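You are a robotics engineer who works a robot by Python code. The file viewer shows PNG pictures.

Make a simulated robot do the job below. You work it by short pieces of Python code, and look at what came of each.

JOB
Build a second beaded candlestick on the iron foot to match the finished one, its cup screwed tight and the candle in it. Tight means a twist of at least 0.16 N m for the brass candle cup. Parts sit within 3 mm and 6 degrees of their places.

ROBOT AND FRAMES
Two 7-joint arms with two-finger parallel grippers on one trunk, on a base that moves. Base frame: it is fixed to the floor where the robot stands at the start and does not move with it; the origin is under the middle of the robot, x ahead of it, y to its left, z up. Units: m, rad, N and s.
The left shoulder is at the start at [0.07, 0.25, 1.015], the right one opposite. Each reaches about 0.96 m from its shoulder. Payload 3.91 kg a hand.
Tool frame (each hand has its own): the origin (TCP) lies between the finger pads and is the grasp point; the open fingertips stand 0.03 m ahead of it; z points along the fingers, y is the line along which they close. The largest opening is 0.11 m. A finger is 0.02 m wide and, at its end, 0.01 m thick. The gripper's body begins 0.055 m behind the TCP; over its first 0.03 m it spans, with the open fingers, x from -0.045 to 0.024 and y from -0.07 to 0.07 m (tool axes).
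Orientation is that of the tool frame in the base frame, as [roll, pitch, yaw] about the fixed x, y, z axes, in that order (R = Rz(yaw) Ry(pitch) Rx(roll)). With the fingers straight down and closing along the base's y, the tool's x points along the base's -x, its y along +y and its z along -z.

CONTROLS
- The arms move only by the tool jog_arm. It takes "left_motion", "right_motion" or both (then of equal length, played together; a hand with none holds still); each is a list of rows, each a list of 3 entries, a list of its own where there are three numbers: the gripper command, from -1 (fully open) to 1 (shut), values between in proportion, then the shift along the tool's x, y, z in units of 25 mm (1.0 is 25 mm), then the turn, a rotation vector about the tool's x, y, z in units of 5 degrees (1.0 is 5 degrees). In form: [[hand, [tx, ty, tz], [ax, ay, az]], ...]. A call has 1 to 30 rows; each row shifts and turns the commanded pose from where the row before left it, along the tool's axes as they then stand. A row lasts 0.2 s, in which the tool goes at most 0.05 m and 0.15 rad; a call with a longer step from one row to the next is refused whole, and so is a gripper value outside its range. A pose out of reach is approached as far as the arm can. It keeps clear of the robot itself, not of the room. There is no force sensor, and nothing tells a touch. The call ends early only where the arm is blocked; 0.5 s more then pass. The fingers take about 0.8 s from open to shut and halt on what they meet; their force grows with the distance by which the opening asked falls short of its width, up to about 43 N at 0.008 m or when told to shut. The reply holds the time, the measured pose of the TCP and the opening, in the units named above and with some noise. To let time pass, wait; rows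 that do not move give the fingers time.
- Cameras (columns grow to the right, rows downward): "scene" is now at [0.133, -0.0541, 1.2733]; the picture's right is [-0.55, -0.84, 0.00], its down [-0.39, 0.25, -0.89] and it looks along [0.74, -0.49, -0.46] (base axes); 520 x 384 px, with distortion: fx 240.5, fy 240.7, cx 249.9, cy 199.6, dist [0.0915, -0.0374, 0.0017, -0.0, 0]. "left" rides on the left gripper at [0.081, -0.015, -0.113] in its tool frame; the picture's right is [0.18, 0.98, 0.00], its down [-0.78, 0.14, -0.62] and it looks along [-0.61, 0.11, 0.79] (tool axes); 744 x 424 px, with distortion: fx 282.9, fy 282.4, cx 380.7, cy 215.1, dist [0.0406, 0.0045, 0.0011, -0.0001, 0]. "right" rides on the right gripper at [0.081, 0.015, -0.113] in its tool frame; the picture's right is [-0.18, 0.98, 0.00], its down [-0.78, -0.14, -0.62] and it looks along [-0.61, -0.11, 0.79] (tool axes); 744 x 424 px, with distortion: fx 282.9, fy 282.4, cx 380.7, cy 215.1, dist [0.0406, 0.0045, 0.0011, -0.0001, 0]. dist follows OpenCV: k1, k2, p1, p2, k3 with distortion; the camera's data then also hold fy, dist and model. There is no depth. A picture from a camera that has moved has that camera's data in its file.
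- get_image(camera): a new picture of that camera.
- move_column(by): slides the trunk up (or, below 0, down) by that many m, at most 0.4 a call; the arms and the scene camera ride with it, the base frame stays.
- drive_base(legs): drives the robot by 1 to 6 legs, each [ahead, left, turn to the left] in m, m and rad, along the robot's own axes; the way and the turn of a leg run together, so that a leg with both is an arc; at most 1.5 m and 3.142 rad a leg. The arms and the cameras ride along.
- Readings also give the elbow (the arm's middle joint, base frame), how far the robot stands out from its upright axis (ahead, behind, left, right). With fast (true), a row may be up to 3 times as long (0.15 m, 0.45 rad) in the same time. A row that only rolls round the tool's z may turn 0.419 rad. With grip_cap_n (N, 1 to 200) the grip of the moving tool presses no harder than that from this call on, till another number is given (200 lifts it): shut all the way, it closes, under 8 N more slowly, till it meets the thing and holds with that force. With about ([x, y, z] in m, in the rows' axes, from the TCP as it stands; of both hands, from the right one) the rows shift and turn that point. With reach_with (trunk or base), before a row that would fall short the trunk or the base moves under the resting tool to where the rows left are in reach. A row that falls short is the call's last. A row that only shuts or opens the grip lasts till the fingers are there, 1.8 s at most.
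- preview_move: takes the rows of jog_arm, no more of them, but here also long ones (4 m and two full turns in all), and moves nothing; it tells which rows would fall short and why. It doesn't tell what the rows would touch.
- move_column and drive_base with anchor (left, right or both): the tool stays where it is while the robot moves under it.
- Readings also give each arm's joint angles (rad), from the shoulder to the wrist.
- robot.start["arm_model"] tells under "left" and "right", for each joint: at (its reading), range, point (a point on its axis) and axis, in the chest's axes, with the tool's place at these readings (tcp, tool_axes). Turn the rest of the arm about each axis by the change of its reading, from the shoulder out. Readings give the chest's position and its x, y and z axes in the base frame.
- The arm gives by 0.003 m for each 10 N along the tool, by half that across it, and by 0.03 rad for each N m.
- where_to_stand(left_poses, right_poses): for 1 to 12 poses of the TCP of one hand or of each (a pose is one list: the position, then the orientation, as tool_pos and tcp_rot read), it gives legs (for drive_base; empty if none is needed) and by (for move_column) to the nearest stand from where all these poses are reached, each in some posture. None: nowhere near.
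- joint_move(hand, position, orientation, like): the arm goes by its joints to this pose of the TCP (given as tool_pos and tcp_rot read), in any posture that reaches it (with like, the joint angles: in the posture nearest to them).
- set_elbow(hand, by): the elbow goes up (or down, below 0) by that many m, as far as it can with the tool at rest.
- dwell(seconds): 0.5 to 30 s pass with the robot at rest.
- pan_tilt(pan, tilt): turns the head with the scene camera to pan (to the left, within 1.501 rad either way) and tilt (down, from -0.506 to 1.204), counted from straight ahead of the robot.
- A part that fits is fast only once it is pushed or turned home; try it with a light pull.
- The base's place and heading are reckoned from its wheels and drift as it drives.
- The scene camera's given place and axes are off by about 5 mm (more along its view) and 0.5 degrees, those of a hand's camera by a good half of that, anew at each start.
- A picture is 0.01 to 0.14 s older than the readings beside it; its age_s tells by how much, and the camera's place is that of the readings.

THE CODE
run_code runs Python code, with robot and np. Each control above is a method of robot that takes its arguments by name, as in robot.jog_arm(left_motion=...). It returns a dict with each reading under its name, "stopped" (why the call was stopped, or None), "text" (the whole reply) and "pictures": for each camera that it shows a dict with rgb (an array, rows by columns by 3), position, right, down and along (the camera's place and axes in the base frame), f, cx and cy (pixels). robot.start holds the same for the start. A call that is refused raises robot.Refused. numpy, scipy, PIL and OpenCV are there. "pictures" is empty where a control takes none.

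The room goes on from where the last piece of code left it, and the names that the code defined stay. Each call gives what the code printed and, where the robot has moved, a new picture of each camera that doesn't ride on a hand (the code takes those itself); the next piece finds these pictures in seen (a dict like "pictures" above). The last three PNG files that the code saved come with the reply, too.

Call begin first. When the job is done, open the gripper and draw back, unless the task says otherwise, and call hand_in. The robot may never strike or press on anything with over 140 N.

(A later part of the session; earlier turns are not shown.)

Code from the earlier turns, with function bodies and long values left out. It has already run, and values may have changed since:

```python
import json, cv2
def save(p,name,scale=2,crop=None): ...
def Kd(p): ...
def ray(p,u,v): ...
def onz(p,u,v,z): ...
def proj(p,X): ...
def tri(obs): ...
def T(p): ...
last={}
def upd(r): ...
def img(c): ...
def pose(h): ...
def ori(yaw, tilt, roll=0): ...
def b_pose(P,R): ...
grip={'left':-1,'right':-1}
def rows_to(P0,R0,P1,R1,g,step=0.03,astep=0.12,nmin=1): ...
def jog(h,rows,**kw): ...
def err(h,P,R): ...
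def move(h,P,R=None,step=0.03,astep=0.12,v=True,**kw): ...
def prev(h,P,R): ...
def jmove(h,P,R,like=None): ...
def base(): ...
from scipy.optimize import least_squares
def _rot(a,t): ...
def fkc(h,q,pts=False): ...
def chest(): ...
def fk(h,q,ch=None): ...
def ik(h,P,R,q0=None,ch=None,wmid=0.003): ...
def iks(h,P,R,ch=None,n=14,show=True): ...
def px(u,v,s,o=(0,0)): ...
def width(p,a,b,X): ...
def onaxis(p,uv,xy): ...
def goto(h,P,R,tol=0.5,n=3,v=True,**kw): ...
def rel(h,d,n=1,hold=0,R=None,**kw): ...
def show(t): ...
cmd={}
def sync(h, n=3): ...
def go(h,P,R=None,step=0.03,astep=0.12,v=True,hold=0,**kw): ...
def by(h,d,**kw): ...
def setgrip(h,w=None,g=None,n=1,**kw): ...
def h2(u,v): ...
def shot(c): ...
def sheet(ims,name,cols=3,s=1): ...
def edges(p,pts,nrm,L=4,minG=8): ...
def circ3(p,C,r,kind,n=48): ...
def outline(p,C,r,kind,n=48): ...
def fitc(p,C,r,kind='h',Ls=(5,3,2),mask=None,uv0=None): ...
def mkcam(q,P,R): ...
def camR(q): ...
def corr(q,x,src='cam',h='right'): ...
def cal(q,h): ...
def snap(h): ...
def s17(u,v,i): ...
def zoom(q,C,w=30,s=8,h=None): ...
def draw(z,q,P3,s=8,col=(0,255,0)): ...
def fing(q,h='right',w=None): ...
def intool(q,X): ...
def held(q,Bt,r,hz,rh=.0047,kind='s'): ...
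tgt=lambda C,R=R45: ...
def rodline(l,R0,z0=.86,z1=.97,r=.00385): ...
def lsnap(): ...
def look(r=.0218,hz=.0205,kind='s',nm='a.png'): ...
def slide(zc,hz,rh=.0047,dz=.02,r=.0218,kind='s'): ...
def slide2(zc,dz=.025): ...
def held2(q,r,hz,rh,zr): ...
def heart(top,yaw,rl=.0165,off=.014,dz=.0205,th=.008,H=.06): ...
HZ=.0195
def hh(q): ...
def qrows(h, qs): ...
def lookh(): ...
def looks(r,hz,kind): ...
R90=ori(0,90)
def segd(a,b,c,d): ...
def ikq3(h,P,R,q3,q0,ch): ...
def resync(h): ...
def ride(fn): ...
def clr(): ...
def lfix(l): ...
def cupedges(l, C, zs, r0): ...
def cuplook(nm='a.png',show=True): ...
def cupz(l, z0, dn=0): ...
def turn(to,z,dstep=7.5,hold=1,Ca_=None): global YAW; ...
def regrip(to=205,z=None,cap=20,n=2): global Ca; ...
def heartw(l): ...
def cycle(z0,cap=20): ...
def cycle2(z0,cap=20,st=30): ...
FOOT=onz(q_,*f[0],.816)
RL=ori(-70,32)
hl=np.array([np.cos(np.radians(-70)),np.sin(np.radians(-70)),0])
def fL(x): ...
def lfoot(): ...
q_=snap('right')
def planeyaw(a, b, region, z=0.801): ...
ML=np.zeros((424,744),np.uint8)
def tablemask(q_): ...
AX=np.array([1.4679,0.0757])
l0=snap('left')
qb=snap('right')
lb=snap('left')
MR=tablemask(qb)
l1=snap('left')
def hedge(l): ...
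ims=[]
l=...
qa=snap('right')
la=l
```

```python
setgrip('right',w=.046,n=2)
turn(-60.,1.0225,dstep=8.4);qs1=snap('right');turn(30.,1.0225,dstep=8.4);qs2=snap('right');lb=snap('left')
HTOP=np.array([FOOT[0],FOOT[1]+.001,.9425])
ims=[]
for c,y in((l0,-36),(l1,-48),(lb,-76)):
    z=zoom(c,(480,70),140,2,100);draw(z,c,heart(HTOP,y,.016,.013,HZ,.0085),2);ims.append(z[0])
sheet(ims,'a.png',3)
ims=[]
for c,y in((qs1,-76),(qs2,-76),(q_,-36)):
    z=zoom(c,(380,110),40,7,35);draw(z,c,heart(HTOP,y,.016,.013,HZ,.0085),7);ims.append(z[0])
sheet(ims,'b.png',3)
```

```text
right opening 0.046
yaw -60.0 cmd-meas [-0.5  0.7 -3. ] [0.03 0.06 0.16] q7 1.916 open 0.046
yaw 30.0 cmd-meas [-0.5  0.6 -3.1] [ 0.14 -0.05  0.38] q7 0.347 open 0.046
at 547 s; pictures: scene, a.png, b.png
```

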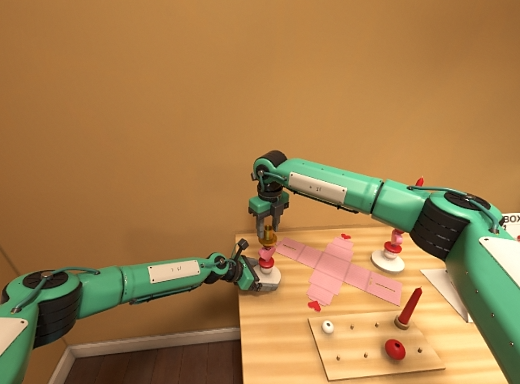

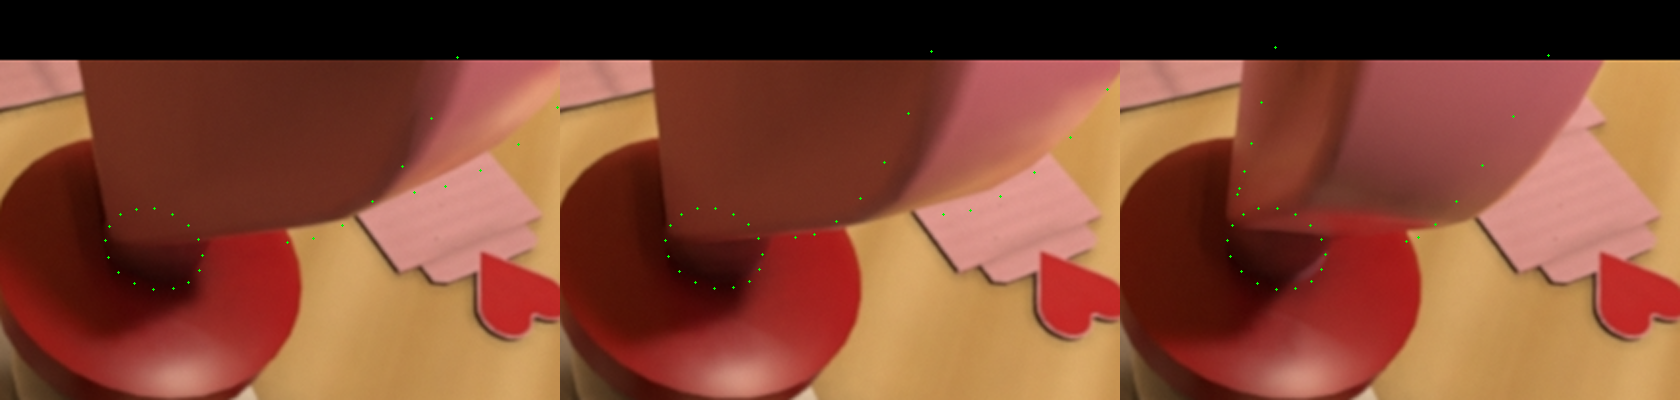

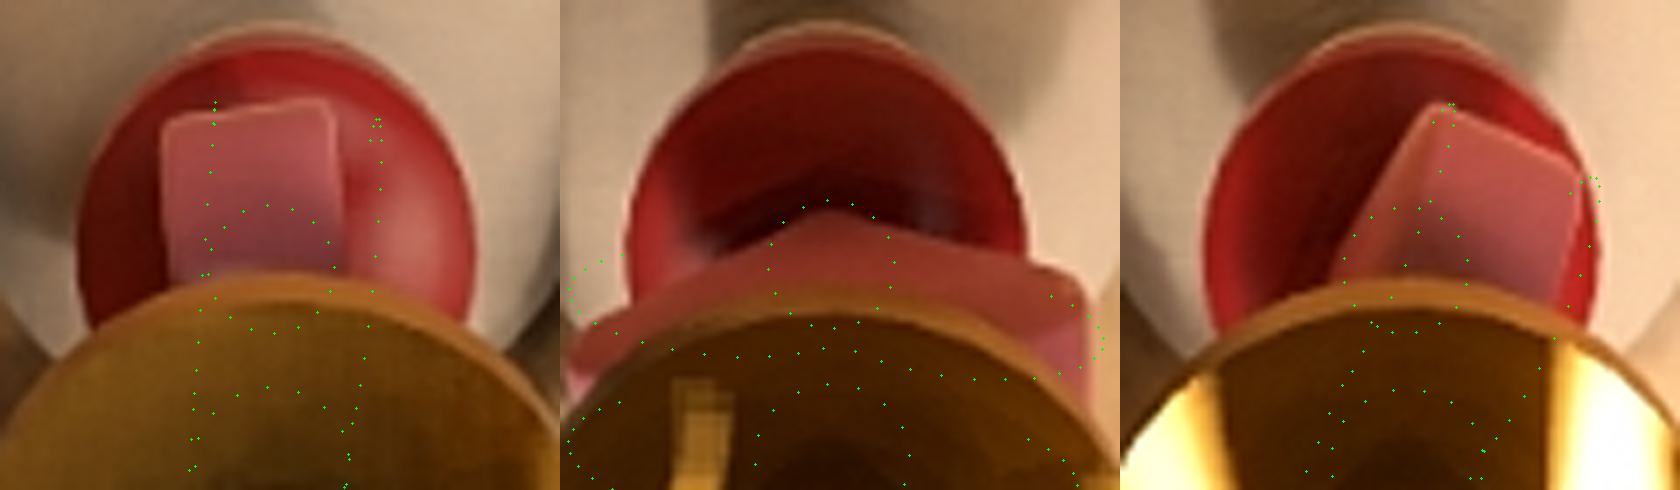

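```python
turn(-90.,1.0225,dstep=8.4);l2=snap('left');setgrip('right',g=1,n=3,grip_cap_n=30)
for yw in(-80,-70,-50,-20,20,60,100,140):
    turn(float(yw),1.0225+.00125*(yw+90)/360,dstep=3,hold=1);l=snap('left')
    print('      left twist',planeyaw(l2,l,ML),'heart',hedge(l))
setgrip('right',w=.046,n=2)
turn(0.,1.024,dstep=8.4);qs1=snap('right')
z=zoom(qs1,(380,110),40,7,35);draw(z,qs1,heart(HTOP,-33,.016,.013,HZ,.0085),7);save(z[0],'a.png',1)
```

```text
yaw -90.0 cmd-meas [-1.4  1.7 -3.3] [-0.23 -0.15  0.36] q7 2.44 open 0.046
right opening 0.0319
yaw -80.0 cmd-meas [-0.6  0.7 -4. ] [-0.22 -0.07  0.5 ] q7 2.271 open 0.0316
      left twist (np.float64(0.129), array([ 0.2 , -0.07]), 28, np.float64(0.053)) heart (398, 460)
yaw -70.0 cmd-meas [-0.6  0.6 -3.9] [-0.27  0.06  0.47] q7 2.094 open 0.0308
      left twist (np.float64(0.015), array([ 0.26, -0.12]), 28, np.float64(0.068)) heart (398, 461)
yaw -50.0 cmd-meas [-1.6  1.  -3.9] [0.15 0.   0.65] q7 1.751 open 0.0307
      left twist (np.float64(0.278), array([ 0.53, -0.2 ]), 28, np.float64(0.094)) heart (396, 474)
yaw -20.0 cmd-meas [-1.7  1.  -3.9] [ 0.12 -0.11  0.57] q7 1.225 open 0.0307
      left twist (np.float64(0.231), array([ 0.45, -0.13]), 28, np.float64(0.102)) heart (393, 490)
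yaw 20.0 cmd-meas [-1.9  0.8 -3.8] [ 0.18 -0.06  0.63] q7 0.525 open 0.0307
      left twist (np.float64(0.263), array([0.24, 0.19]), 28, np.float64(0.046)) heart (391, 510)
yaw 60.0 cmd-meas [-2.1  0.7 -3.8] [0.07 0.   0.36] q7 -0.175 open 0.0307
      left twist (np.float64(0.22), array([0.3 , 0.33]), 28, np.float64(0.055)) heart (389, 523)
yaw 100.0 cmd-meas [-2.1  0.5 -3.7] [ 0.01 -0.03  0.48] q7 -0.871 open 0.0307
      left twist (np.float64(0.1), array([0.25, 0.08]), 28, np.float64(0.122)) heart (388, 532)
yaw 140.0 cmd-meas [-2.   0.3 -3.7] [-0.06 -0.02  0.31] q7 -1.571 open 0.0307
      left twist (np.float64(-0.015), array([0.21, 0.01]), 28, np.float64(0.043)) heart (387, 534)
right opening 0.0456
yaw 0.0 cmd-meas [-1.6  0.3 -2.9] [-0.09 -0.06  0.52] q7 0.876 open 0.0456
at 576 s; pictures: scene, a.png
```

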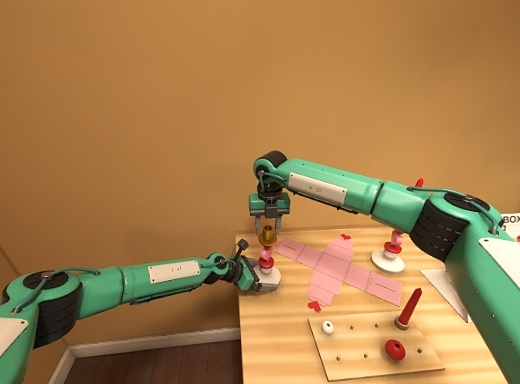

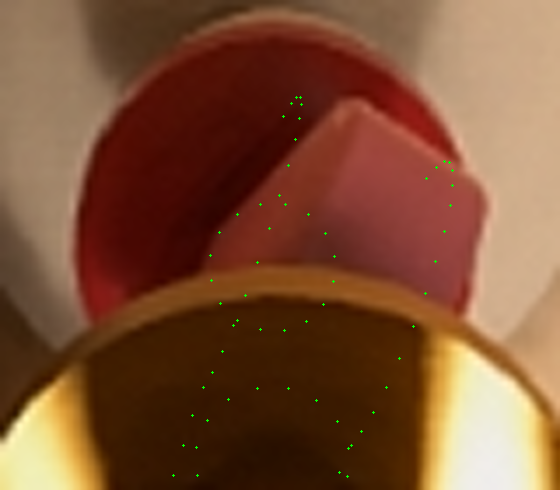

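```python
setgrip('right',g=1,n=2,grip_cap_n=20);turn(70.,1.0243,dstep=5);setgrip('right',w=.05,n=2)
print(hedge(snap('left')))
LHOLD=cmd['left']
setgrip('left',g=-1,n=2);by('left',-hl*.075+[0,0,.025],step=.012);go('left',[1.43,0.27,0.92],ori(-65,10))
by('right',[0,0,.06]);turn(0.,1.085,dstep=8.4);qs1=snap('right')
f=fitc(qs1,FOOT,.0508);print(f,onz(qs1,*f[0],.816))
HC=np.array([FOOT[0],FOOT[1]+.001,.923]);Bt=np.array([0,0,.02])
R1=ori(46,40);hd1=np.array([np.cos(np.radians(46)),np.sin(np.radians(46)),0])
for y in(46,80,117): R=ori(y,40);print(ik('right',HC-R@Bt,R,[1.7,.4,-1.8,1.2,-1,.9,-.6]))
setgrip('right',w=.08)
go('right',HC-R1@Bt-hd1*.07+[0,0,.14],ori(30,60));go('right',HC-R1@Bt-hd1*.06+[0,0,.02],R1,step=.02,hold=1);qs1=snap('right')
z=zoom(qs1,HC,130,4,100);draw(z,qs1,heart(HC+[0,0,HZ],-44,.016,.013,HZ,.0085),4);draw(z,qs1,fing(qs1),4,(0,0,255));save(z[0],'a.png',1);save(snap('left'),'b.png')
```

```text
right opening 0.031
yaw 70.0 cmd-meas [-2.   0.1 -2.9] [ 0.23 -0.05  0.27] q7 -0.349 open 0.0308
right opening 0.0499
(387, 534)
left opening 0.1103
left cmd [1.4368 0.1616 0.8536] cmd-meas [-0.8 -0.1 -0.4] [ 0.  -0.1  0.3] q [ 1.34  0.41 -1.91  1.37 -0.7   0.2  -1.11] open 0.1103
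left cmd [1.43 0.27 0.92] cmd-meas [ 0.   0.3 -2. ] [-0.   0.1  0.1] q [ 0.88  0.7  -1.24  1.54 -0.61  0.35 -1.53] open 0.1103
right cmd [1.4676 0.0758 1.0843] cmd-meas [-0.5 -0.  -2.2] [ 0.2 -0.   0.3] q [ 1.63  0.39 -1.5   1.24 -1.56  1.68 -0.35] open 0.0499
yaw 0.0 cmd-meas [-0.7  0.2 -1.1] [-0.03  0.06  0.4 ] q7 0.867 open 0.0499
(array([379.1672,  77.5299]), np.float64(0.0558165828107251), np.float64(0.6458333333333333)) [1.4701 0.0745 0.816 ]
(array([ 1.0709,  0.7427, -1.2737,  1.6648, -2.027 ,  0.6797,  0.1199]), np.float64(3.955490808772792e-05), np.float64(0.8353434405541269))
(array([ 1.1159,  0.6572, -1.2262,  1.3373, -1.2232,  0.9604, -1.0072]), np.float64(4.179025808680815e-06), np.float64(1.046704059355807))
(array([ 1.3318,  0.3955, -1.5104,  0.7838, -0.8315,  1.5086, -1.7543]), np.float64(6.633501484402837e-05), np.float64(0.4984848748159174))
right opening 0.0796
right cmd [1.4095 0.0139 1.0759] cmd-meas [-0.9  1.  -3.1] [-0.   0.2  0.3] q [ 1.55  0.83 -1.47  1.86 -1.83  1.2   0.55] open 0.0796
right cmd [1.4164 0.0211 0.9559] cmd-meas [ 0.5  2.5 -2.7] [0.1 0.  0.4] q [ 1.26  0.93 -1.51  1.85 -2.    0.58  0.26] open 0.0796
at 594 s; pictures: scene, a.png, b.png
```

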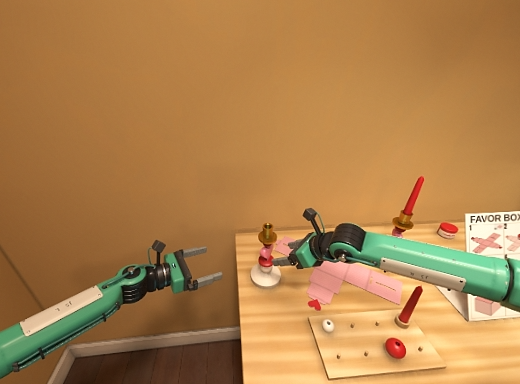

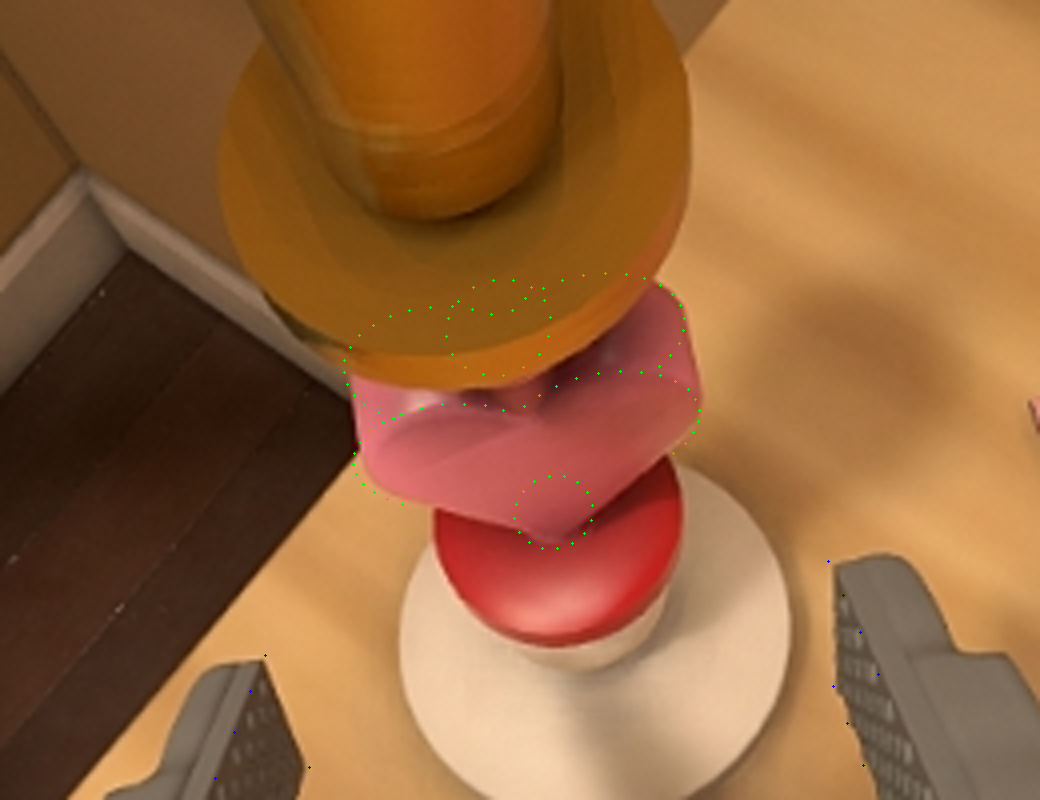

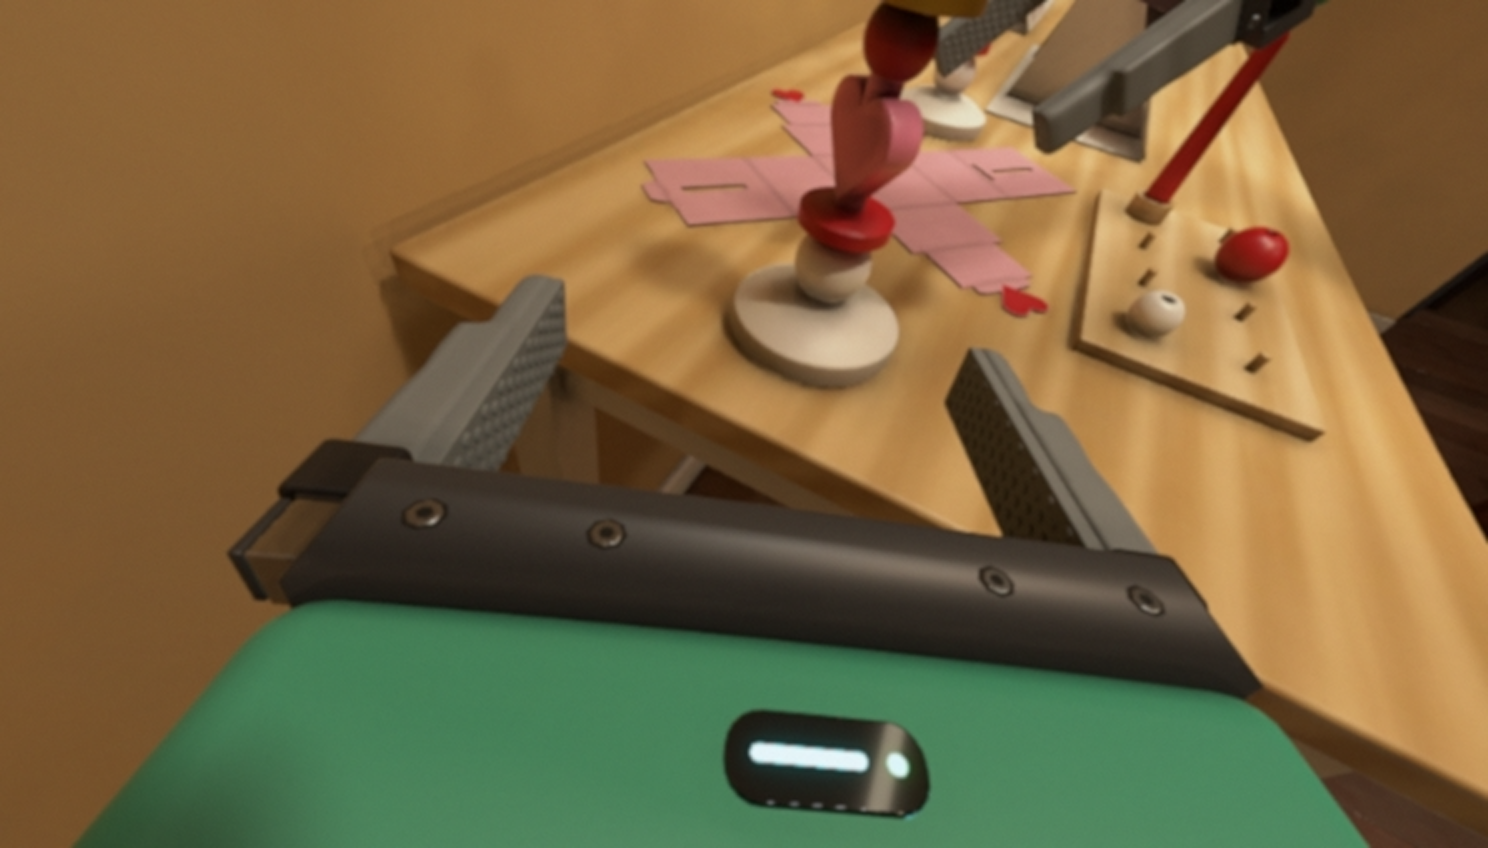

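```python
off=np.array([0,.001,-.0025])
go('right',HC-R1@Bt+off-hd1*.02,R1,step=.012,hold=1)
go('right',HC-R1@Bt+off,R1,step=.008,hold=1);qa=snap('right');print(intool(qa,HC))
setgrip('right',g=1,n=3,grip_cap_n=7)
P0,R0=cmd['right'];rows=[]
for y in np.linspace(46,116,21)[1:]:
    R=ori(y,40);P=HC-R@Bt+off;rows+=rows_to(P0,R0,P,R,grip['right']);P0,R0=P,R
pv=robot.preview_move(right_motion=rows)['text'];print(pv)
if 'every row' in pv:
    jog('right',rows);cmd['right']=(P0,R0);print(err('right',P0,R0),last['right_joint angles'])
    setgrip('right',w=.08,n=2)
    by('right',-R0[:,2]*.07,step=.012)
    go('right',[1.44,-0.02,1.10],ori(60,60))
    go('right',[AX[0],AX[1],1.085],R90);YAW=0.;qs1=snap('right')
    z=zoom(qs1,(380,110),50,7,50);draw(z,qs1,heart(HTOP,26,.016,.013,HZ,.0085),7);save(z[0],'a.png',1)
    f=fitc(qs1,FOOT,.0508);print(f,onz(qs1,*f[0],.816))
save(snap('left'),'b.png')
```

```text
right cmd [1.4442 0.0509 0.9334] cmd-meas [-2.8  0.7 -0.7] [0.1 0.  0.6] q [ 1.24  0.82 -1.51  1.73 -2.03  0.57  0.26] open 0.0796
right cmd [1.4581 0.0653 0.9334] cmd-meas [-1.1 -0.1 -2.7] [0.1 0.  0.6] q [ 1.24  0.77 -1.5   1.68 -2.03  0.58  0.26] open 0.0796
[-0.0009 -0.      0.0184]
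right opening 0.0568
every row is in reach
(array([-1.1902,  0.8324, -1.9442]), array([ 0.0243, -0.0943,  0.206 ])) [1.264, 0.41, -1.319, 0.838, -0.991, 1.534, -1.67]
right opening 0.0801
right cmd [1.4989 0.0143 0.9784] cmd-meas [-1.7  4.2 -2. ] [ 0.  -0.1  0.3] q [ 1.34  0.41 -1.3   0.69 -0.98  1.67 -1.73] open 0.0801
right cmd [ 1.44 -0.02  1.1 ] cmd-meas [ 1.6  1.8 -0.7] [-0.1  0.3  0.5] q [ 1.62  0.86 -1.49  1.62 -1.4   1.18 -0.28] open 0.0801
right cmd [1.4679 0.0757 1.085 ] cmd-meas [-0.7  1.9 -2. ] [-0.   0.1  0.6] q [ 1.76  0.39 -1.69  1.24 -1.4   1.57  0.86] open 0.0801
(array([377.2733,  77.3997]), np.float64(0.17835910529962842), np.float64(0.6666666666666666)) [1.4709 0.0745 0.816 ]
at 610 s; pictures: scene, a.png, b.png
```

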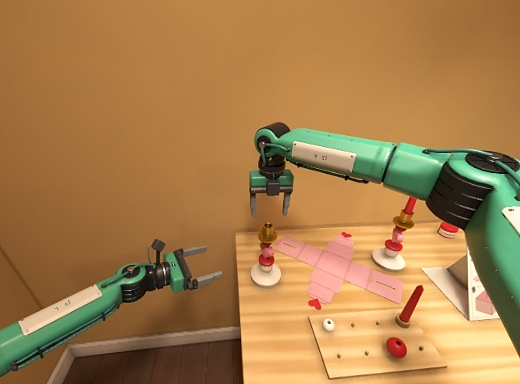

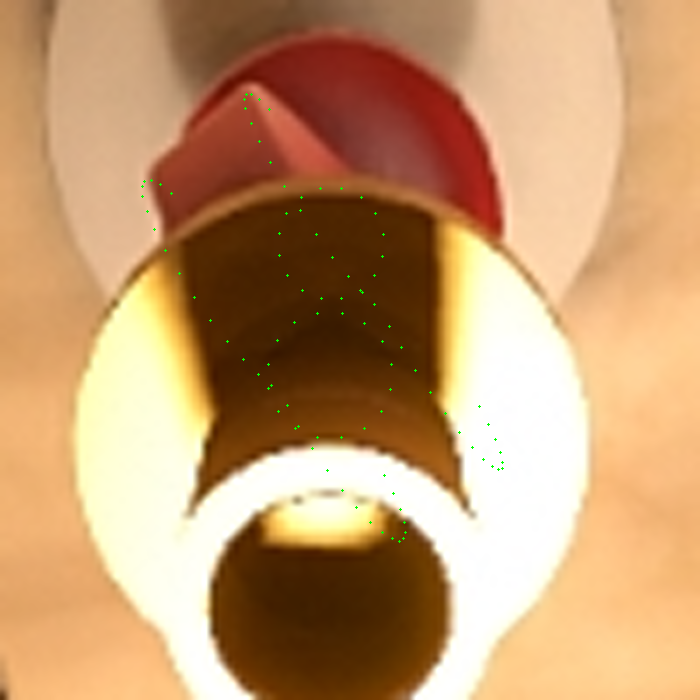

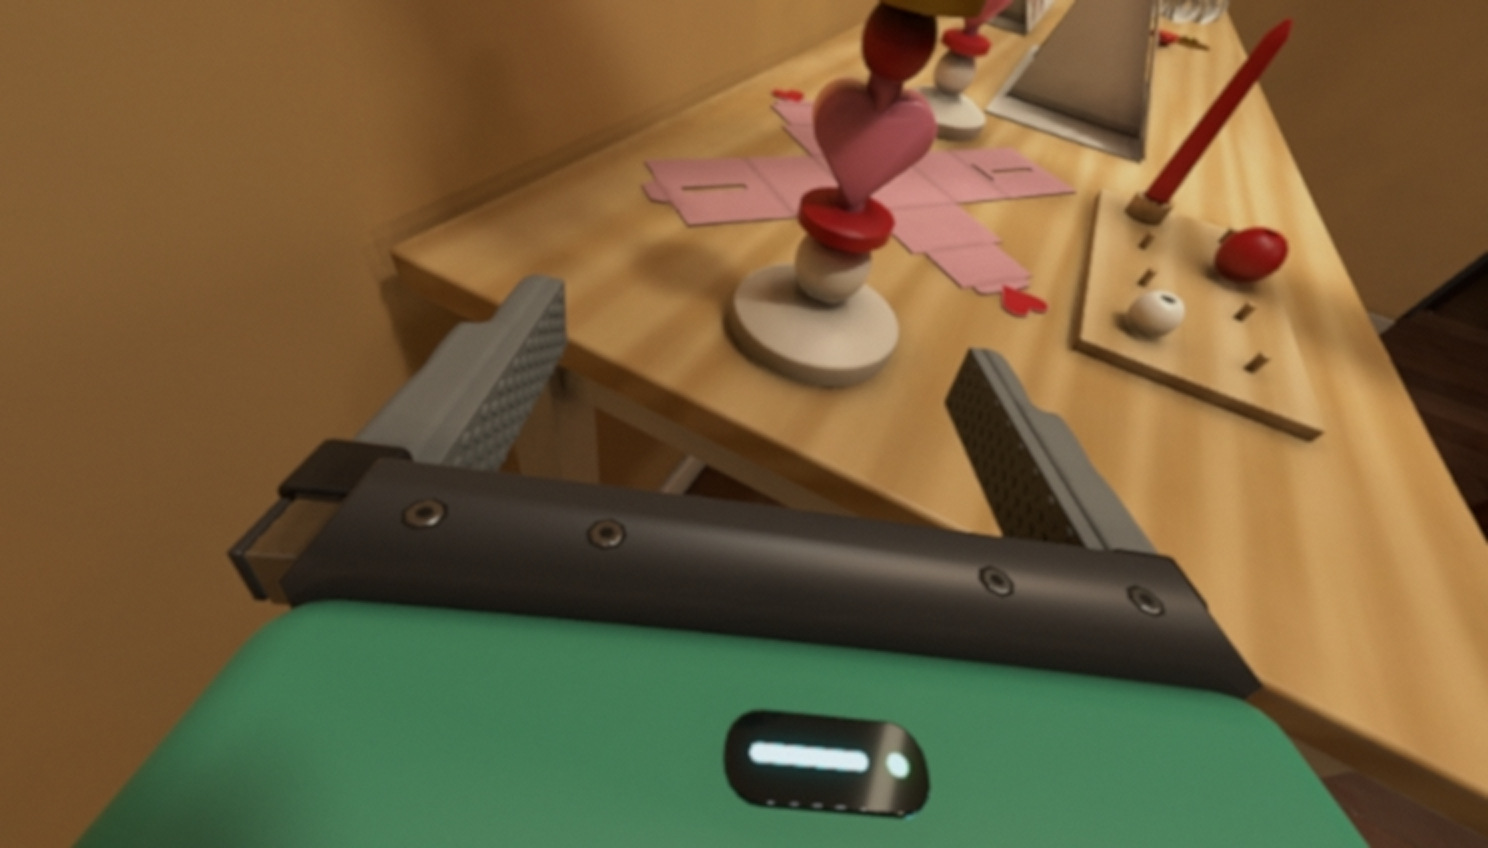

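```python
go('left',LHOLD[0]-hl*.075+[0,0,.03],RL,step=.02,hold=1);l,Fp,d=lfoot()
by('left',d-hl*.03+[0,0,.01],step=.012,hold=1);l,Fp,d=lfoot()
by('left',d-hl*.01+[0,0,.004],step=.008,hold=1);l,Fp,d=lfoot()
by('left',d+hl*.002+[0,0,.0003],step=.004,hold=1);l,Fp,d=lfoot()
assert abs(d@RL[:,1])<.003
setgrip('left',g=1,n=2,grip_cap_n=40)
setgrip('right',w=.048)
turn(0.,1.05);turn(150.,1.0235,dstep=8.4);q_=snap('right')
f=fitc(q_,[FOOT[0],FOOT[1],1.018],.0162);print(f,intool(q_,onz(q_,*f[0],1.018)))
l3=snap('left');setgrip('right',g=1,n=3,grip_cap_n=20)
for yw in(110,70,30,-10):
    turn(float(yw),1.0235-.00125*(150-yw)/360,dstep=5,hold=1);l=snap('left');print('      left twist',planeyaw(l3,l,ML))
save(l,'a.png')
```

```text
left cmd [1.4368 0.1616 0.8586] cmd-meas [-1.1  0.8 -1.2] [0.2 0.3 0.2] q [ 1.34  0.42 -1.89  1.38 -0.75  0.21 -1.07] open 0.1103
foot [1.4698 0.0756 0.809 ] (np.float64(1.2854359095130181), np.float64(0.8125)) to go [ 25.7 -69.2 -31.8] lateral -0.5 tool z 0.8595356597943478
left cmd [1.4523 0.1206 0.8368] cmd-meas [-1.   1.4 -0.8] [0.2 0.3 0.2] q [ 1.28  0.3  -1.85  1.23 -0.76  0.23 -1.09] open 0.1103
foot [1.4691 0.0758 0.809 ] (np.float64(1.1938021421620646), np.float64(0.6458333333333333)) to go [  9.2 -27.3 -10.3] lateral 0.6 tool z 0.8380485065387981
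left cmd [1.4581 0.1027 0.8305] cmd-meas [-1.8  0.9 -1. ] [0.2 0.3 0.2] q [ 1.26  0.25 -1.84  1.17 -0.76  0.24 -1.09] open 0.1103
foot [1.4699 0.0762 0.809 ] (np.float64(1.596239951266121), np.float64(0.47916666666666663)) to go [ 3.8 -9.7 -4.2] lateral -0.3 tool z 0.8319345671392547
left cmd [1.4626 0.0912 0.8266] cmd-meas [-2.1  1.  -1.4] [0.2 0.3 0.2] q [ 1.25  0.22 -1.82  1.12 -0.76  0.26 -1.1 ] open 0.1103
foot [1.4698 0.0754 0.809 ] (np.float64(1.4617670925377653), np.float64(0.29166666666666663)) to go [-1.2  0.6 -0.5] lateral 1.0 tool z 0.8282462921864152
left opening 0.1019
right opening 0.0487
yaw 0.0 cmd-meas [-0.3  2.1 -2.9] [-0.03  0.11  0.34] q7 0.862 open 0.0486
yaw 150.0 cmd-meas [-0.9  2.  -1.8] [ 0.02 -0.14  0.4 ] q7 -1.745 open 0.0486
(array([383.0723, 198.3159]), np.float64(0.027963055661708036), np.float64(0.875)) [0.0003 0.0028 0.0075]
right opening 0.0318
yaw 110.0 cmd-meas [-0.5  0.6 -2.6] [-0.04  0.27  0.22] q7 -1.045 open 0.0307
      left twist (np.float64(-0.261), array([ 0.78, -0.27]), 28, np.float64(0.233))
yaw 70.0 cmd-meas [-0.9  0.4 -3.7] [-0.29  0.2   0.39] q7 -0.351 open 0.0307
      left twist (np.float64(-0.347), array([ 1.17, -0.18]), 28, np.float64(0.287))
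yaw 30.0 cmd-meas [-0.6 -0.3 -2.6] [-0.17  0.36  0.32] q7 0.349 open 0.0307
      left twist (np.float64(-0.225), array([ 0.44, -0.46]), 28, np.float64(0.085))
yaw -10.0 cmd-meas [-1.9  1.8 -2.8] [-0.23  0.22  0.03] q7 1.038 open 0.0307
      left twist (np.float64(-0.354), array([ 0.6 , -0.37]), 28, np.float64(0.118))
at 635 s; pictures: scene, a.png
```

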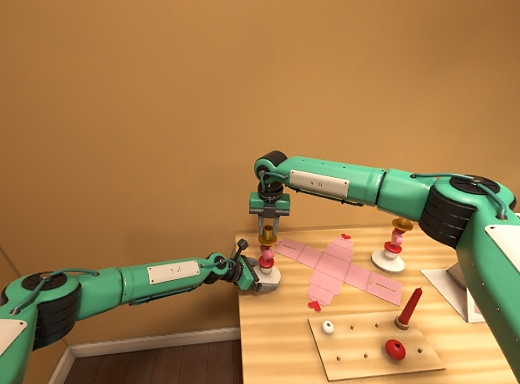

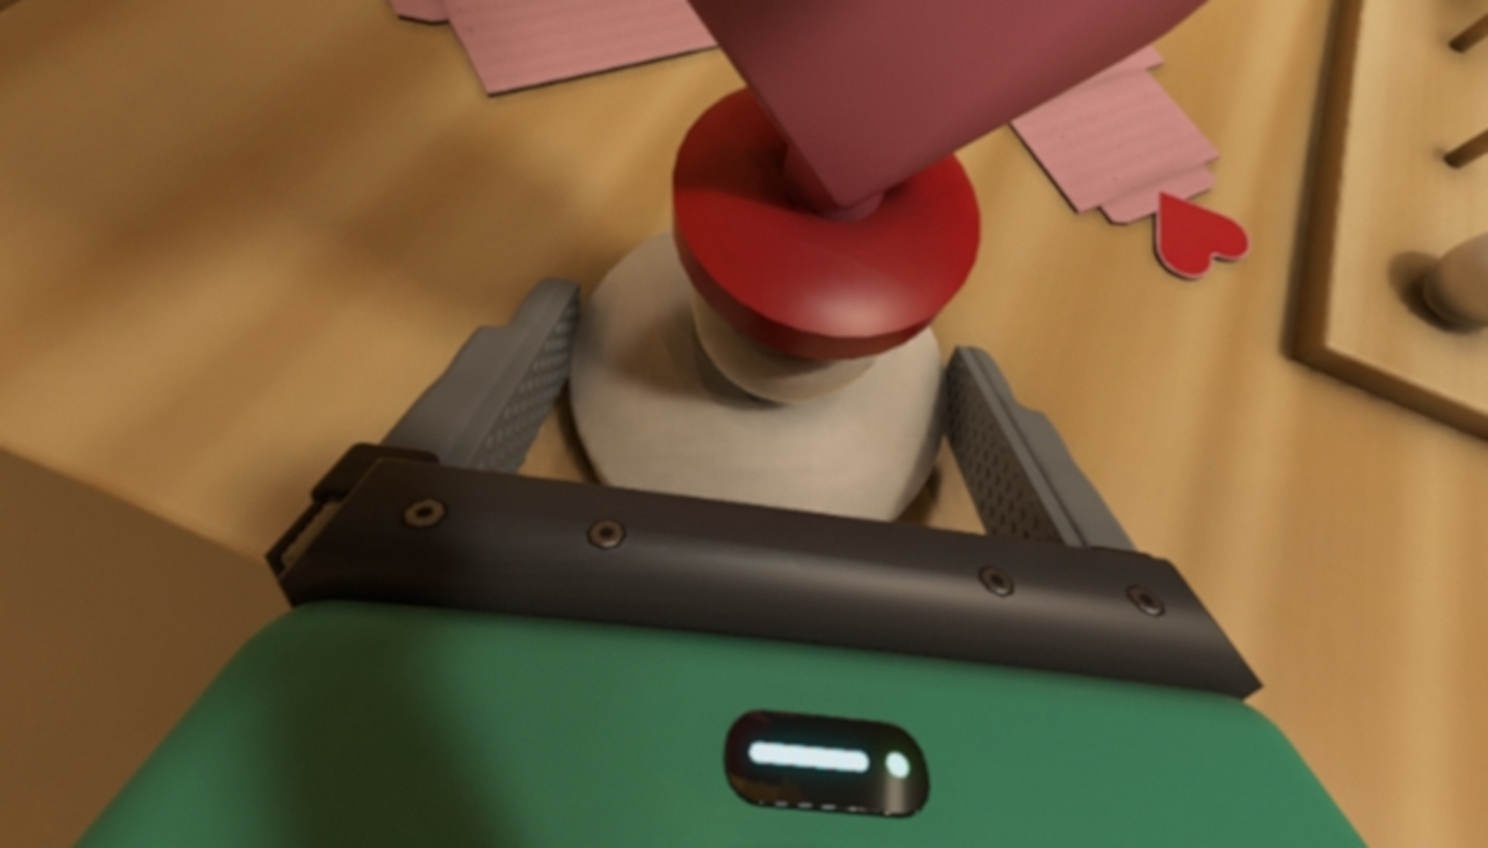

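```python
setgrip('right',w=.048,n=2);ds=[]
for yw in(0.,90.,180.):
    turn(yw,1.0225,dstep=8.4);q_=snap('right');f=fitc(q_,[FOOT[0],FOOT[1],1.018],.0162);X_=onz(q_,*f[0],1.018);it=intool(q_,X_);print(f,it);ds.append(it[1]*q_['tool'][1][:2,1])
dA=np.array([ds[1][0],(ds[0][1]+ds[2][1])/2]);print(dA);AX=AX+dA*.8
turn(170.,1.0225);q_=snap('right');f=fitc(q_,[FOOT[0],FOOT[1],1.018],.0162);print(intool(q_,onz(q_,*f[0],1.018)))
l4=snap('left');setgrip('right',g=1,n=3,grip_cap_n=30);prevl=snap('left');print('after grip',planeyaw(l4,prevl,ML));still=0;ims=[]
for yw in range(160,-115,-10):
    turn(float(yw),1.0225-.0006*(170-yw)/360,dstep=2.5,hold=1);l=snap('left');t=planeyaw(l4,l,ML)
    a_,b_=[cv2.GaussianBlur(x['rgb'][0:110,330:640].astype(np.float32),(5,5),0) for x in(prevl,l)]
    ch=int((np.abs(a_-b_*a_.mean()/b_.mean()).max(2)>25).sum());prevl=l
    print('      left twist',t[0],t[1],'q7 lag',round(.874-np.radians(yw)-last['right_joint angles'][6],3),'changed px',ch)
    ims.append(zoom(l,(480,70),160,1,70)[0])
    if last['right_opening']>.0314 and yw<140: print('slip');break
    if abs(t[0])>1.1: break
qa=snap('right');sheet(ims,'a.png',5)
```

```text
right opening 0.0477
yaw 0.0 cmd-meas [-1.   2.5 -4.2] [0.03 0.06 0.29] q7 0.867 open 0.0477
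(array([373.3946, 197.7876]), np.float64(0.3653523283164015), np.float64(0.8958333333333334)) [ 0.0012 -0.0021  0.0079]
yaw 90.0 cmd-meas [-1.1  1.6 -2.1] [-0.17  0.26  0.28] q7 -0.698 open 0.0477
(array([379.3712, 196.1103]), np.float64(0.31972457673682886), np.float64(0.8541666666666666)) [0.0022 0.0012 0.0072]
yaw 180.0 cmd-meas [-1.3  1.6 -2.5] [-0.03  0.11  0.15] q7 -2.274 open 0.0477
(array([382.6243, 199.4783]), np.float64(-0.15271051945145792), np.float64(0.875)) [0.0001 0.0026 0.0068]
[0.0012 0.0023]
yaw 170.0 cmd-meas [-0.7  1.2 -1.2] [-0.05 -0.11  0.58] q7 -2.093 open 0.0477
[0.0015 0.0003 0.0056]
right opening 0.0307
after grip (np.float64(-0.029), array([0.03, 0.07]), 31, np.float64(0.051))
yaw 160.0 cmd-meas [-0.7  1.  -1.1] [0.03 0.17 0.09] q7 -1.922 open 0.0307
      left twist -0.168 [-0.23 -0.33] q7 lag 0.003 changed px 29
yaw 150.0 cmd-meas [-0.8  1.4 -1. ] [0.03 0.12 0.29] q7 -1.747 open 0.0307
      left twist -0.219 [-0.1  -0.05] q7 lag 0.003 changed px 134
yaw 140.0 cmd-meas [-0.8  1.5 -1.1] [-0.03  0.1   0.08] q7 -1.574 open 0.0307
      left twist -0.248 [-0.13 -0.01] q7 lag 0.005 changed px 138
yaw 130.0 cmd-meas [-0.8  1.6 -1.1] [-0.01  0.11  0.11] q7 -1.4 open 0.0307
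      left twist -0.304 [-0.18  0.01] q7 lag 0.005 changed px 164
yaw 120.0 cmd-meas [-0.6  1.8 -1. ] [ 0.07 -0.    0.14] q7 -1.225 open 0.0307
      left twist -0.339 [-0.24  0.02] q7 lag 0.005 changed px 267
yaw 110.0 cmd-meas [-0.6  1.7 -1. ] [0.28 0.07 0.22] q7 -1.047 open 0.0307
      left twist -0.338 [-0.35  0.04] q7 lag 0.001 changed px 312
yaw 100.0 cmd-meas [-0.7  1.8 -1. ] [-0.07  0.08  0.42] q7 -0.874 open 0.0307
      left twist -0.119 [-0.22 -0.05] q7 lag 0.003 changed px 376
yaw 90.0 cmd-meas [-0.8  2.  -1. ] [ 0.06  0.09 -0.01] q7 -0.707 open 0.0307
      left twist -0.005 [-0.42  0.02] q7 lag 0.01 changed px 374
yaw 80.0 cmd-meas [-1.   1.3 -1.2] [ 0.11 -0.05  0.07] q7 -0.531 open 0.0307
      left twist 0.091 [-1.   -0.58] q7 lag 0.009 changed px 431
yaw 70.0 cmd-meas [-0.8  1.7 -1.7] [-0.01 -0.03  0.1 ] q7 -0.354 open 0.0307
      left twist -0.172 [-0.03  0.06] q7 lag 0.006 changed px 586
yaw 60.0 cmd-meas [-0.9  1.6 -1.7] [ 0.   -0.11  0.01] q7 -0.182 open 0.0307
      left twist -0.179 [-0.36 -0.03] q7 lag 0.009 changed px 346
yaw 50.0 cmd-meas [-0.7  1.7 -1.7] [-0.02 -0.03 -0.08] q7 -0.007 open 0.0307
      left twist -0.225 [-0.09  0.18] q7 lag 0.008 changed px 479
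yaw 40.0 cmd-meas [-0.8  1.7 -1.6] [ 0.03 -0.27  0.24] q7 0.168 open 0.0307
      left twist -0.174 [-0.18  0.09] q7 lag 0.008 changed px 207
yaw 30.0 cmd-meas [-1.6  1.7 -2.9] [-0.22  0.2  -0.42] q7 0.337 open 0.0313
      left twist -0.409 [-0.22  0.12] q7 lag 0.013 changed px 5
yaw 20.0 cmd-meas [-1.6  2.1 -2.5] [-0.18  0.24 -0.05] q7 0.515 open 0.0318
      left twist -0.32 [-0.31  0.1 ] q7 lag 0.01 changed px 0
slip
at 661 s; pictures: scene, a.png
```

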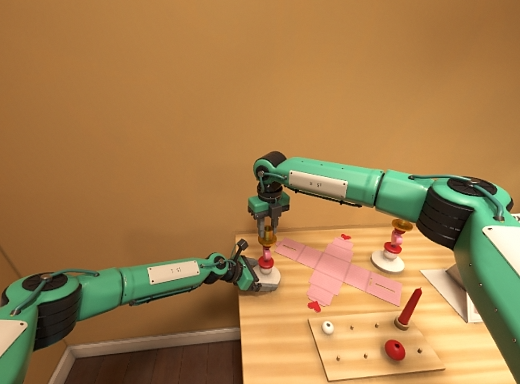

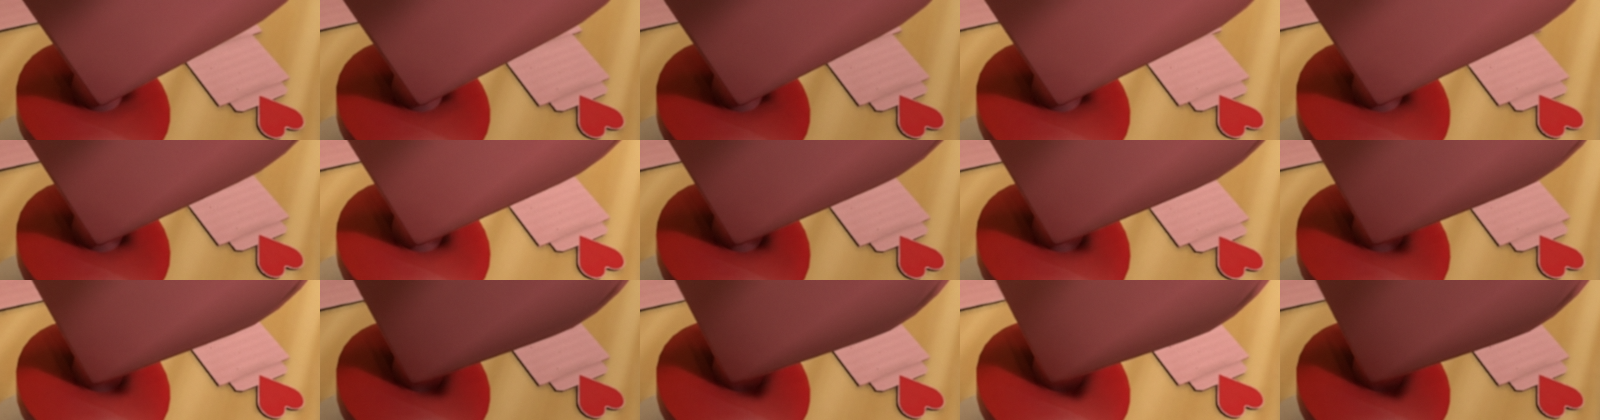

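```python
def sweep(cap):
    setgrip('right',w=.048,n=2);turn(30.,1.0225,dstep=8.4);turn(16.,1.0225,dstep=3)
    if cap: setgrip('right',g=1,n=3,grip_cap_n=cap)
    out=[]
    import io,contextlib
    for yw in np.arange(14,-17,-2.):
        with contextlib.redirect_stdout(io.StringIO()): turn(float(yw),1.0225,dstep=1,hold=1)
        q_=snap('right');out.append((yw,q_,last['right_joint angles'][6],last['right_opening'],snap('left')))
    return out
S0=sweep(0);S1=sweep(30)
def cmp(S0,S1):
    for a_,b_ in zip(S0,S1):
        M=tablemask(a_[1]);t=planeyaw(a_[1],b_[1],M);tl=planeyaw(a_[4],b_[4],ML)
        print(a_[0],'camera lag deg',t[0],'-> Nm',round(np.radians(t[0])/.03,2),t[1],t[3],'| q7 lag Nm',round((a_[2]-b_[2])/.03,2),'open',b_[3],'| left Nm',round(-np.radians(tl[0])/.03,2))
cmp(S0,S1)
```

```text
right opening 0.0478
yaw 30.0 cmd-meas [-1.6  0.8 -2.2] [-0.33 -0.19  0.84] q7 0.349 open 0.0478
yaw 16.0 cmd-meas [-1.9  2.5 -2.4] [-0.23  0.05  0.36] q7 0.592 open 0.0478
right opening 0.0478
yaw 30.0 cmd-meas [-0.7  0.4 -2.2] [-0.06  0.17  0.49] q7 0.351 open 0.0478
yaw 16.0 cmd-meas [-0.5  0.6 -2.7] [-0.11 -0.15  0.36] q7 0.592 open 0.0478
right opening 0.0316
14.0 camera lag deg 0.363 -> Nm 0.21 [0.88 3.73] 0.658 | q7 lag Nm 0.07 open 0.0315 | left Nm -0.13
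12.0 camera lag deg -0.354 -> Nm -0.21 [-0.5  -0.59] 0.284 | q7 lag Nm -0.23 open 0.0317 | left Nm -0.08
10.0 camera lag deg 0.211 -> Nm 0.12 [-1.41 -0.13] 0.202 | q7 lag Nm 0.2 open 0.0311 | left Nm -0.05
8.0 camera lag deg 0.014 -> Nm 0.01 [1.63 0.1 ] 0.445 | q7 lag Nm -0.2 open 0.0312 | left Nm -0.06
6.0 camera lag deg -0.075 -> Nm -0.04 [0.37 0.34] 0.285 | q7 lag Nm -0.3 open 0.0309 | left Nm -0.06
4.0 camera lag deg -0.295 -> Nm -0.17 [ 1.09 -0.51] 0.171 | q7 lag Nm -0.37 open 0.0308 | left Nm -0.04
2.0 camera lag deg 0.247 -> Nm 0.14 [-1.19 -1.6 ] 0.187 | q7 lag Nm 0.1 open 0.0308 | left Nm 0.01
0.0 camera lag deg 0.67 -> Nm 0.39 [-0.8  -1.54] 0.182 | q7 lag Nm 0.43 open 0.0309 | left Nm 0.19
-2.0 camera lag deg 1.398 -> Nm 0.81 [-0.01  2.66] 0.36 | q7 lag Nm 0.63 open 0.0309 | left Nm 0.24
-4.0 camera lag deg 0.38 -> Nm 0.22 [4.56 0.73] 0.828 | q7 lag Nm 0.1 open 0.0312 | left Nm 0.32
-6.0 camera lag deg 1.039 -> Nm 0.6 [-0.7   2.34] 0.17 | q7 lag Nm 0.27 open 0.0315 | left Nm 0.33
-8.0 camera lag deg 1.029 -> Nm 0.6 [-0.52  1.64] 0.188 | q7 lag Nm 0.37 open 0.0316 | left Nm 0.33
-10.0 camera lag deg 0.611 -> Nm 0.36 [-1.06 -0.1 ] 0.093 | q7 lag Nm 0.23 open 0.0317 | left Nm 0.31
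-12.0 camera lag deg -0.015 -> Nm -0.01 [ 0.09 -0.54] 0.055 | q7 lag Nm -0.2 open 0.0316 | left Nm 0.27
-14.0 camera lag deg 0.092 -> Nm 0.05 [ 0.33 -2.28] 0.563 | q7 lag Nm 0.4 open 0.0317 | left Nm 0.24
-16.0 camera lag deg 0.29 -> Nm 0.17 [-1.63 -2.06] 0.324 | q7 lag Nm 0.17 open 0.0317 | left Nm 0.21
at 693 s; pictures: scene
```

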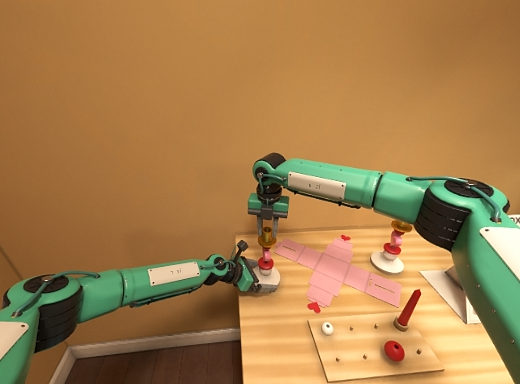

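```python
setgrip('right',w=.05,n=2)
by('right',[0,0,.03]);turn(-10.,1.0525);qs1=snap('right');turn(80.,1.0525,dstep=8.4);qs2=snap('right')
ims=[]
for y in(0,-10,-20):
    z=zoom(qs1,(380,95),40,7,35);draw(z,qs1,heart(HTOP,y,.016,.013,HZ,.0085),7);ims.append(z[0])
for y in(0,-10,-20):
    z=zoom(qs2,(380,115),40,7,35);draw(z,qs2,heart(HTOP,y,.016,.013,HZ,.0085),7);ims.append(z[0])
sheet(ims,'a.png',3);print(chest()[0],err('left',*cmd['left']))
```

```text
right opening 0.0498
right cmd [1.469  0.0778 1.0525] cmd-meas [-2.3  0.9 -2.5] [0.3 0.3 0.6] q [ 1.66  0.39 -1.66  1.25 -1.48  1.54  1.16] open 0.0498
yaw -10.0 cmd-meas [-1.5  0.6 -2. ] [0.26 0.3  0.54] q7 1.051 open 0.0498
yaw 80.0 cmd-meas [-0.   1.8 -3.6] [-0.02 -0.09  0.36] q7 -0.525 open 0.0498
[0.7648 0.1887 1.2225] (array([-1.7064,  0.5205, -2.1882]), array([0.1521, 0.036 , 0.2162]))
at 698 s; pictures: scene, a.png
```

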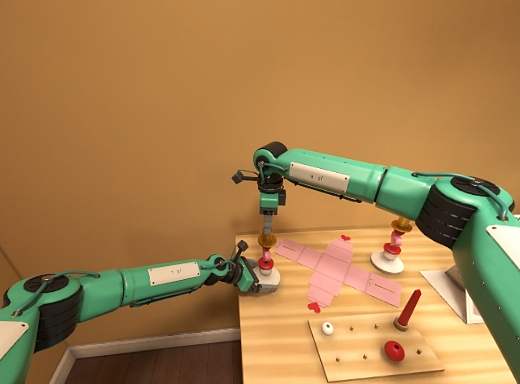

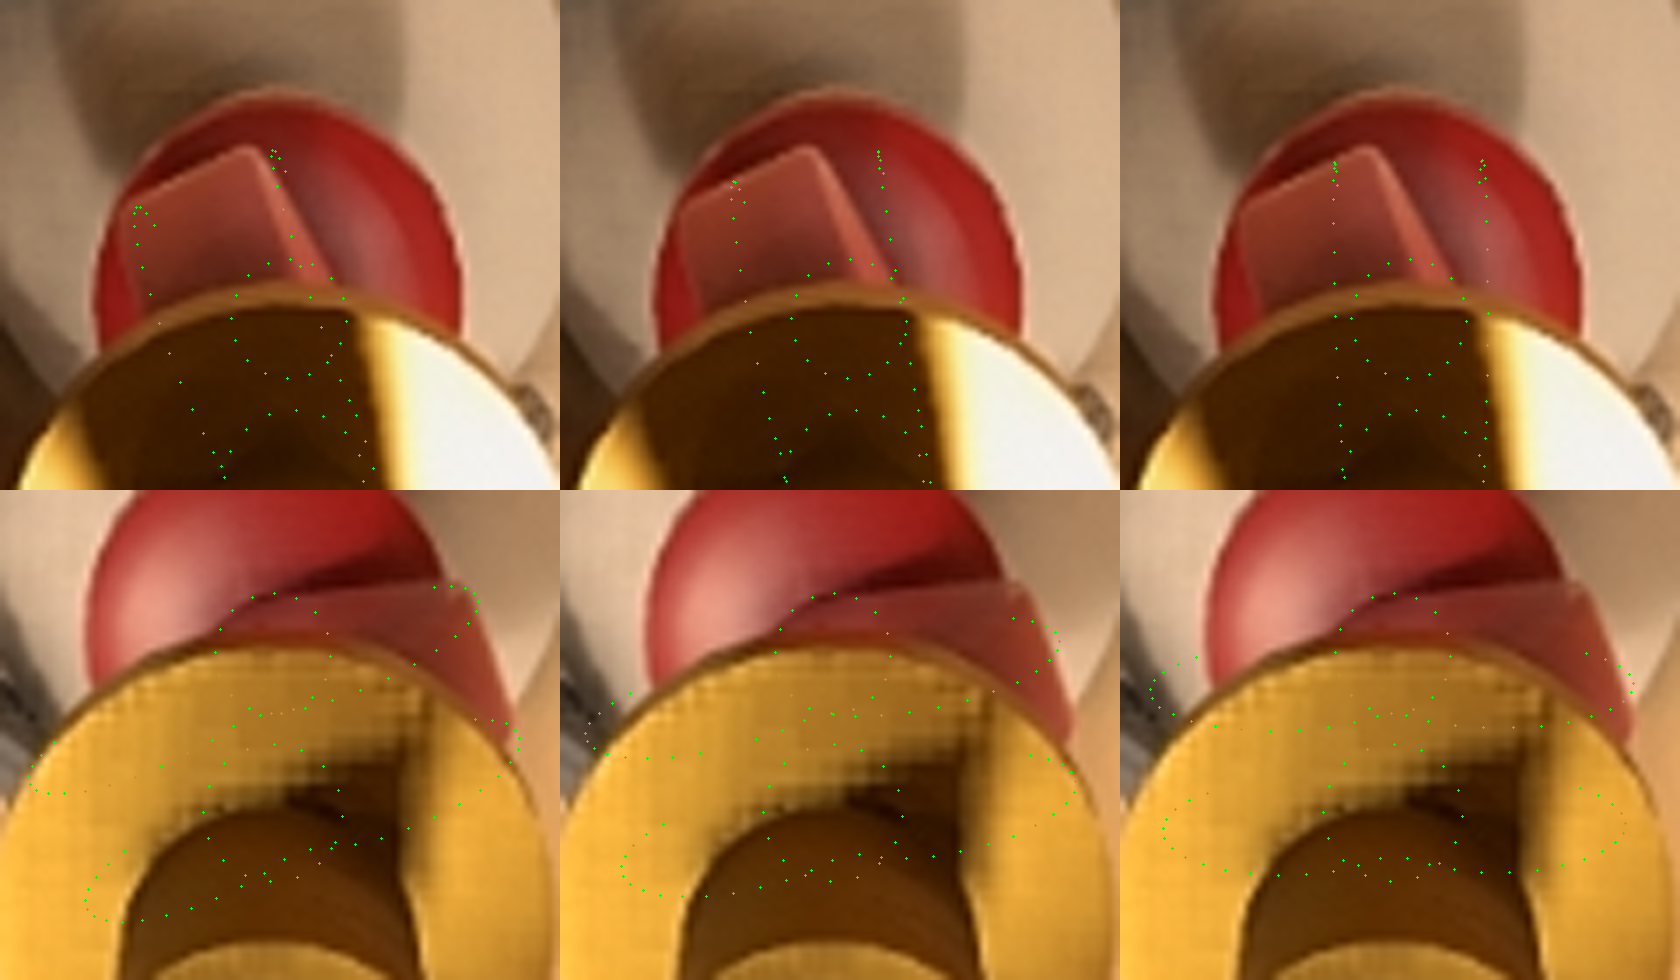

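```python
HC=np.array([1.4698,0.0762,.923]);R1=ori(93,40);hd1=np.array([np.cos(np.radians(93)),np.sin(np.radians(93)),0]);off=np.array([-.001,.001,-.0025])
by('right',[0,0,.04]);setgrip('right',w=.08)
go('right',HC-R1@Bt-hd1*.08+[0,0,.15],ori(85,60));go('right',HC-R1@Bt-hd1*.06+[0,0,.02],R1,step=.02,hold=1);qs1=snap('right')
z=zoom(qs1,HC,130,4,100);draw(z,qs1,heart(HC+[0,0,HZ],3,.016,.013,HZ,.0085),4);draw(z,qs1,fing(qs1),4,(0,0,255));save(z[0],'a.png',1)
```

```text
right cmd [1.4686 0.0776 1.0925] cmd-meas [-3.3  0.6 -3.8] [-0.1 -0.1  0.6] q [ 1.68  0.38 -1.58  1.23 -1.48  1.63 -0.53] open 0.0498
right opening 0.0799
right cmd [ 1.4748 -0.019   1.0859] cmd-meas [-1.3  0.3 -5.5] [-0.1  0.2  0.6] q [ 1.52  0.71 -1.36  1.32 -1.26  1.39 -0.88] open 0.0799
right cmd [1.4737 0.001  0.9559] cmd-meas [-1.1  0.9 -4. ] [-0.1  0.2  0.6] q [ 1.19  0.67 -1.22  1.18 -1.05  1.24 -1.31] open 0.0799
at 703 s; pictures: scene, a.png
```

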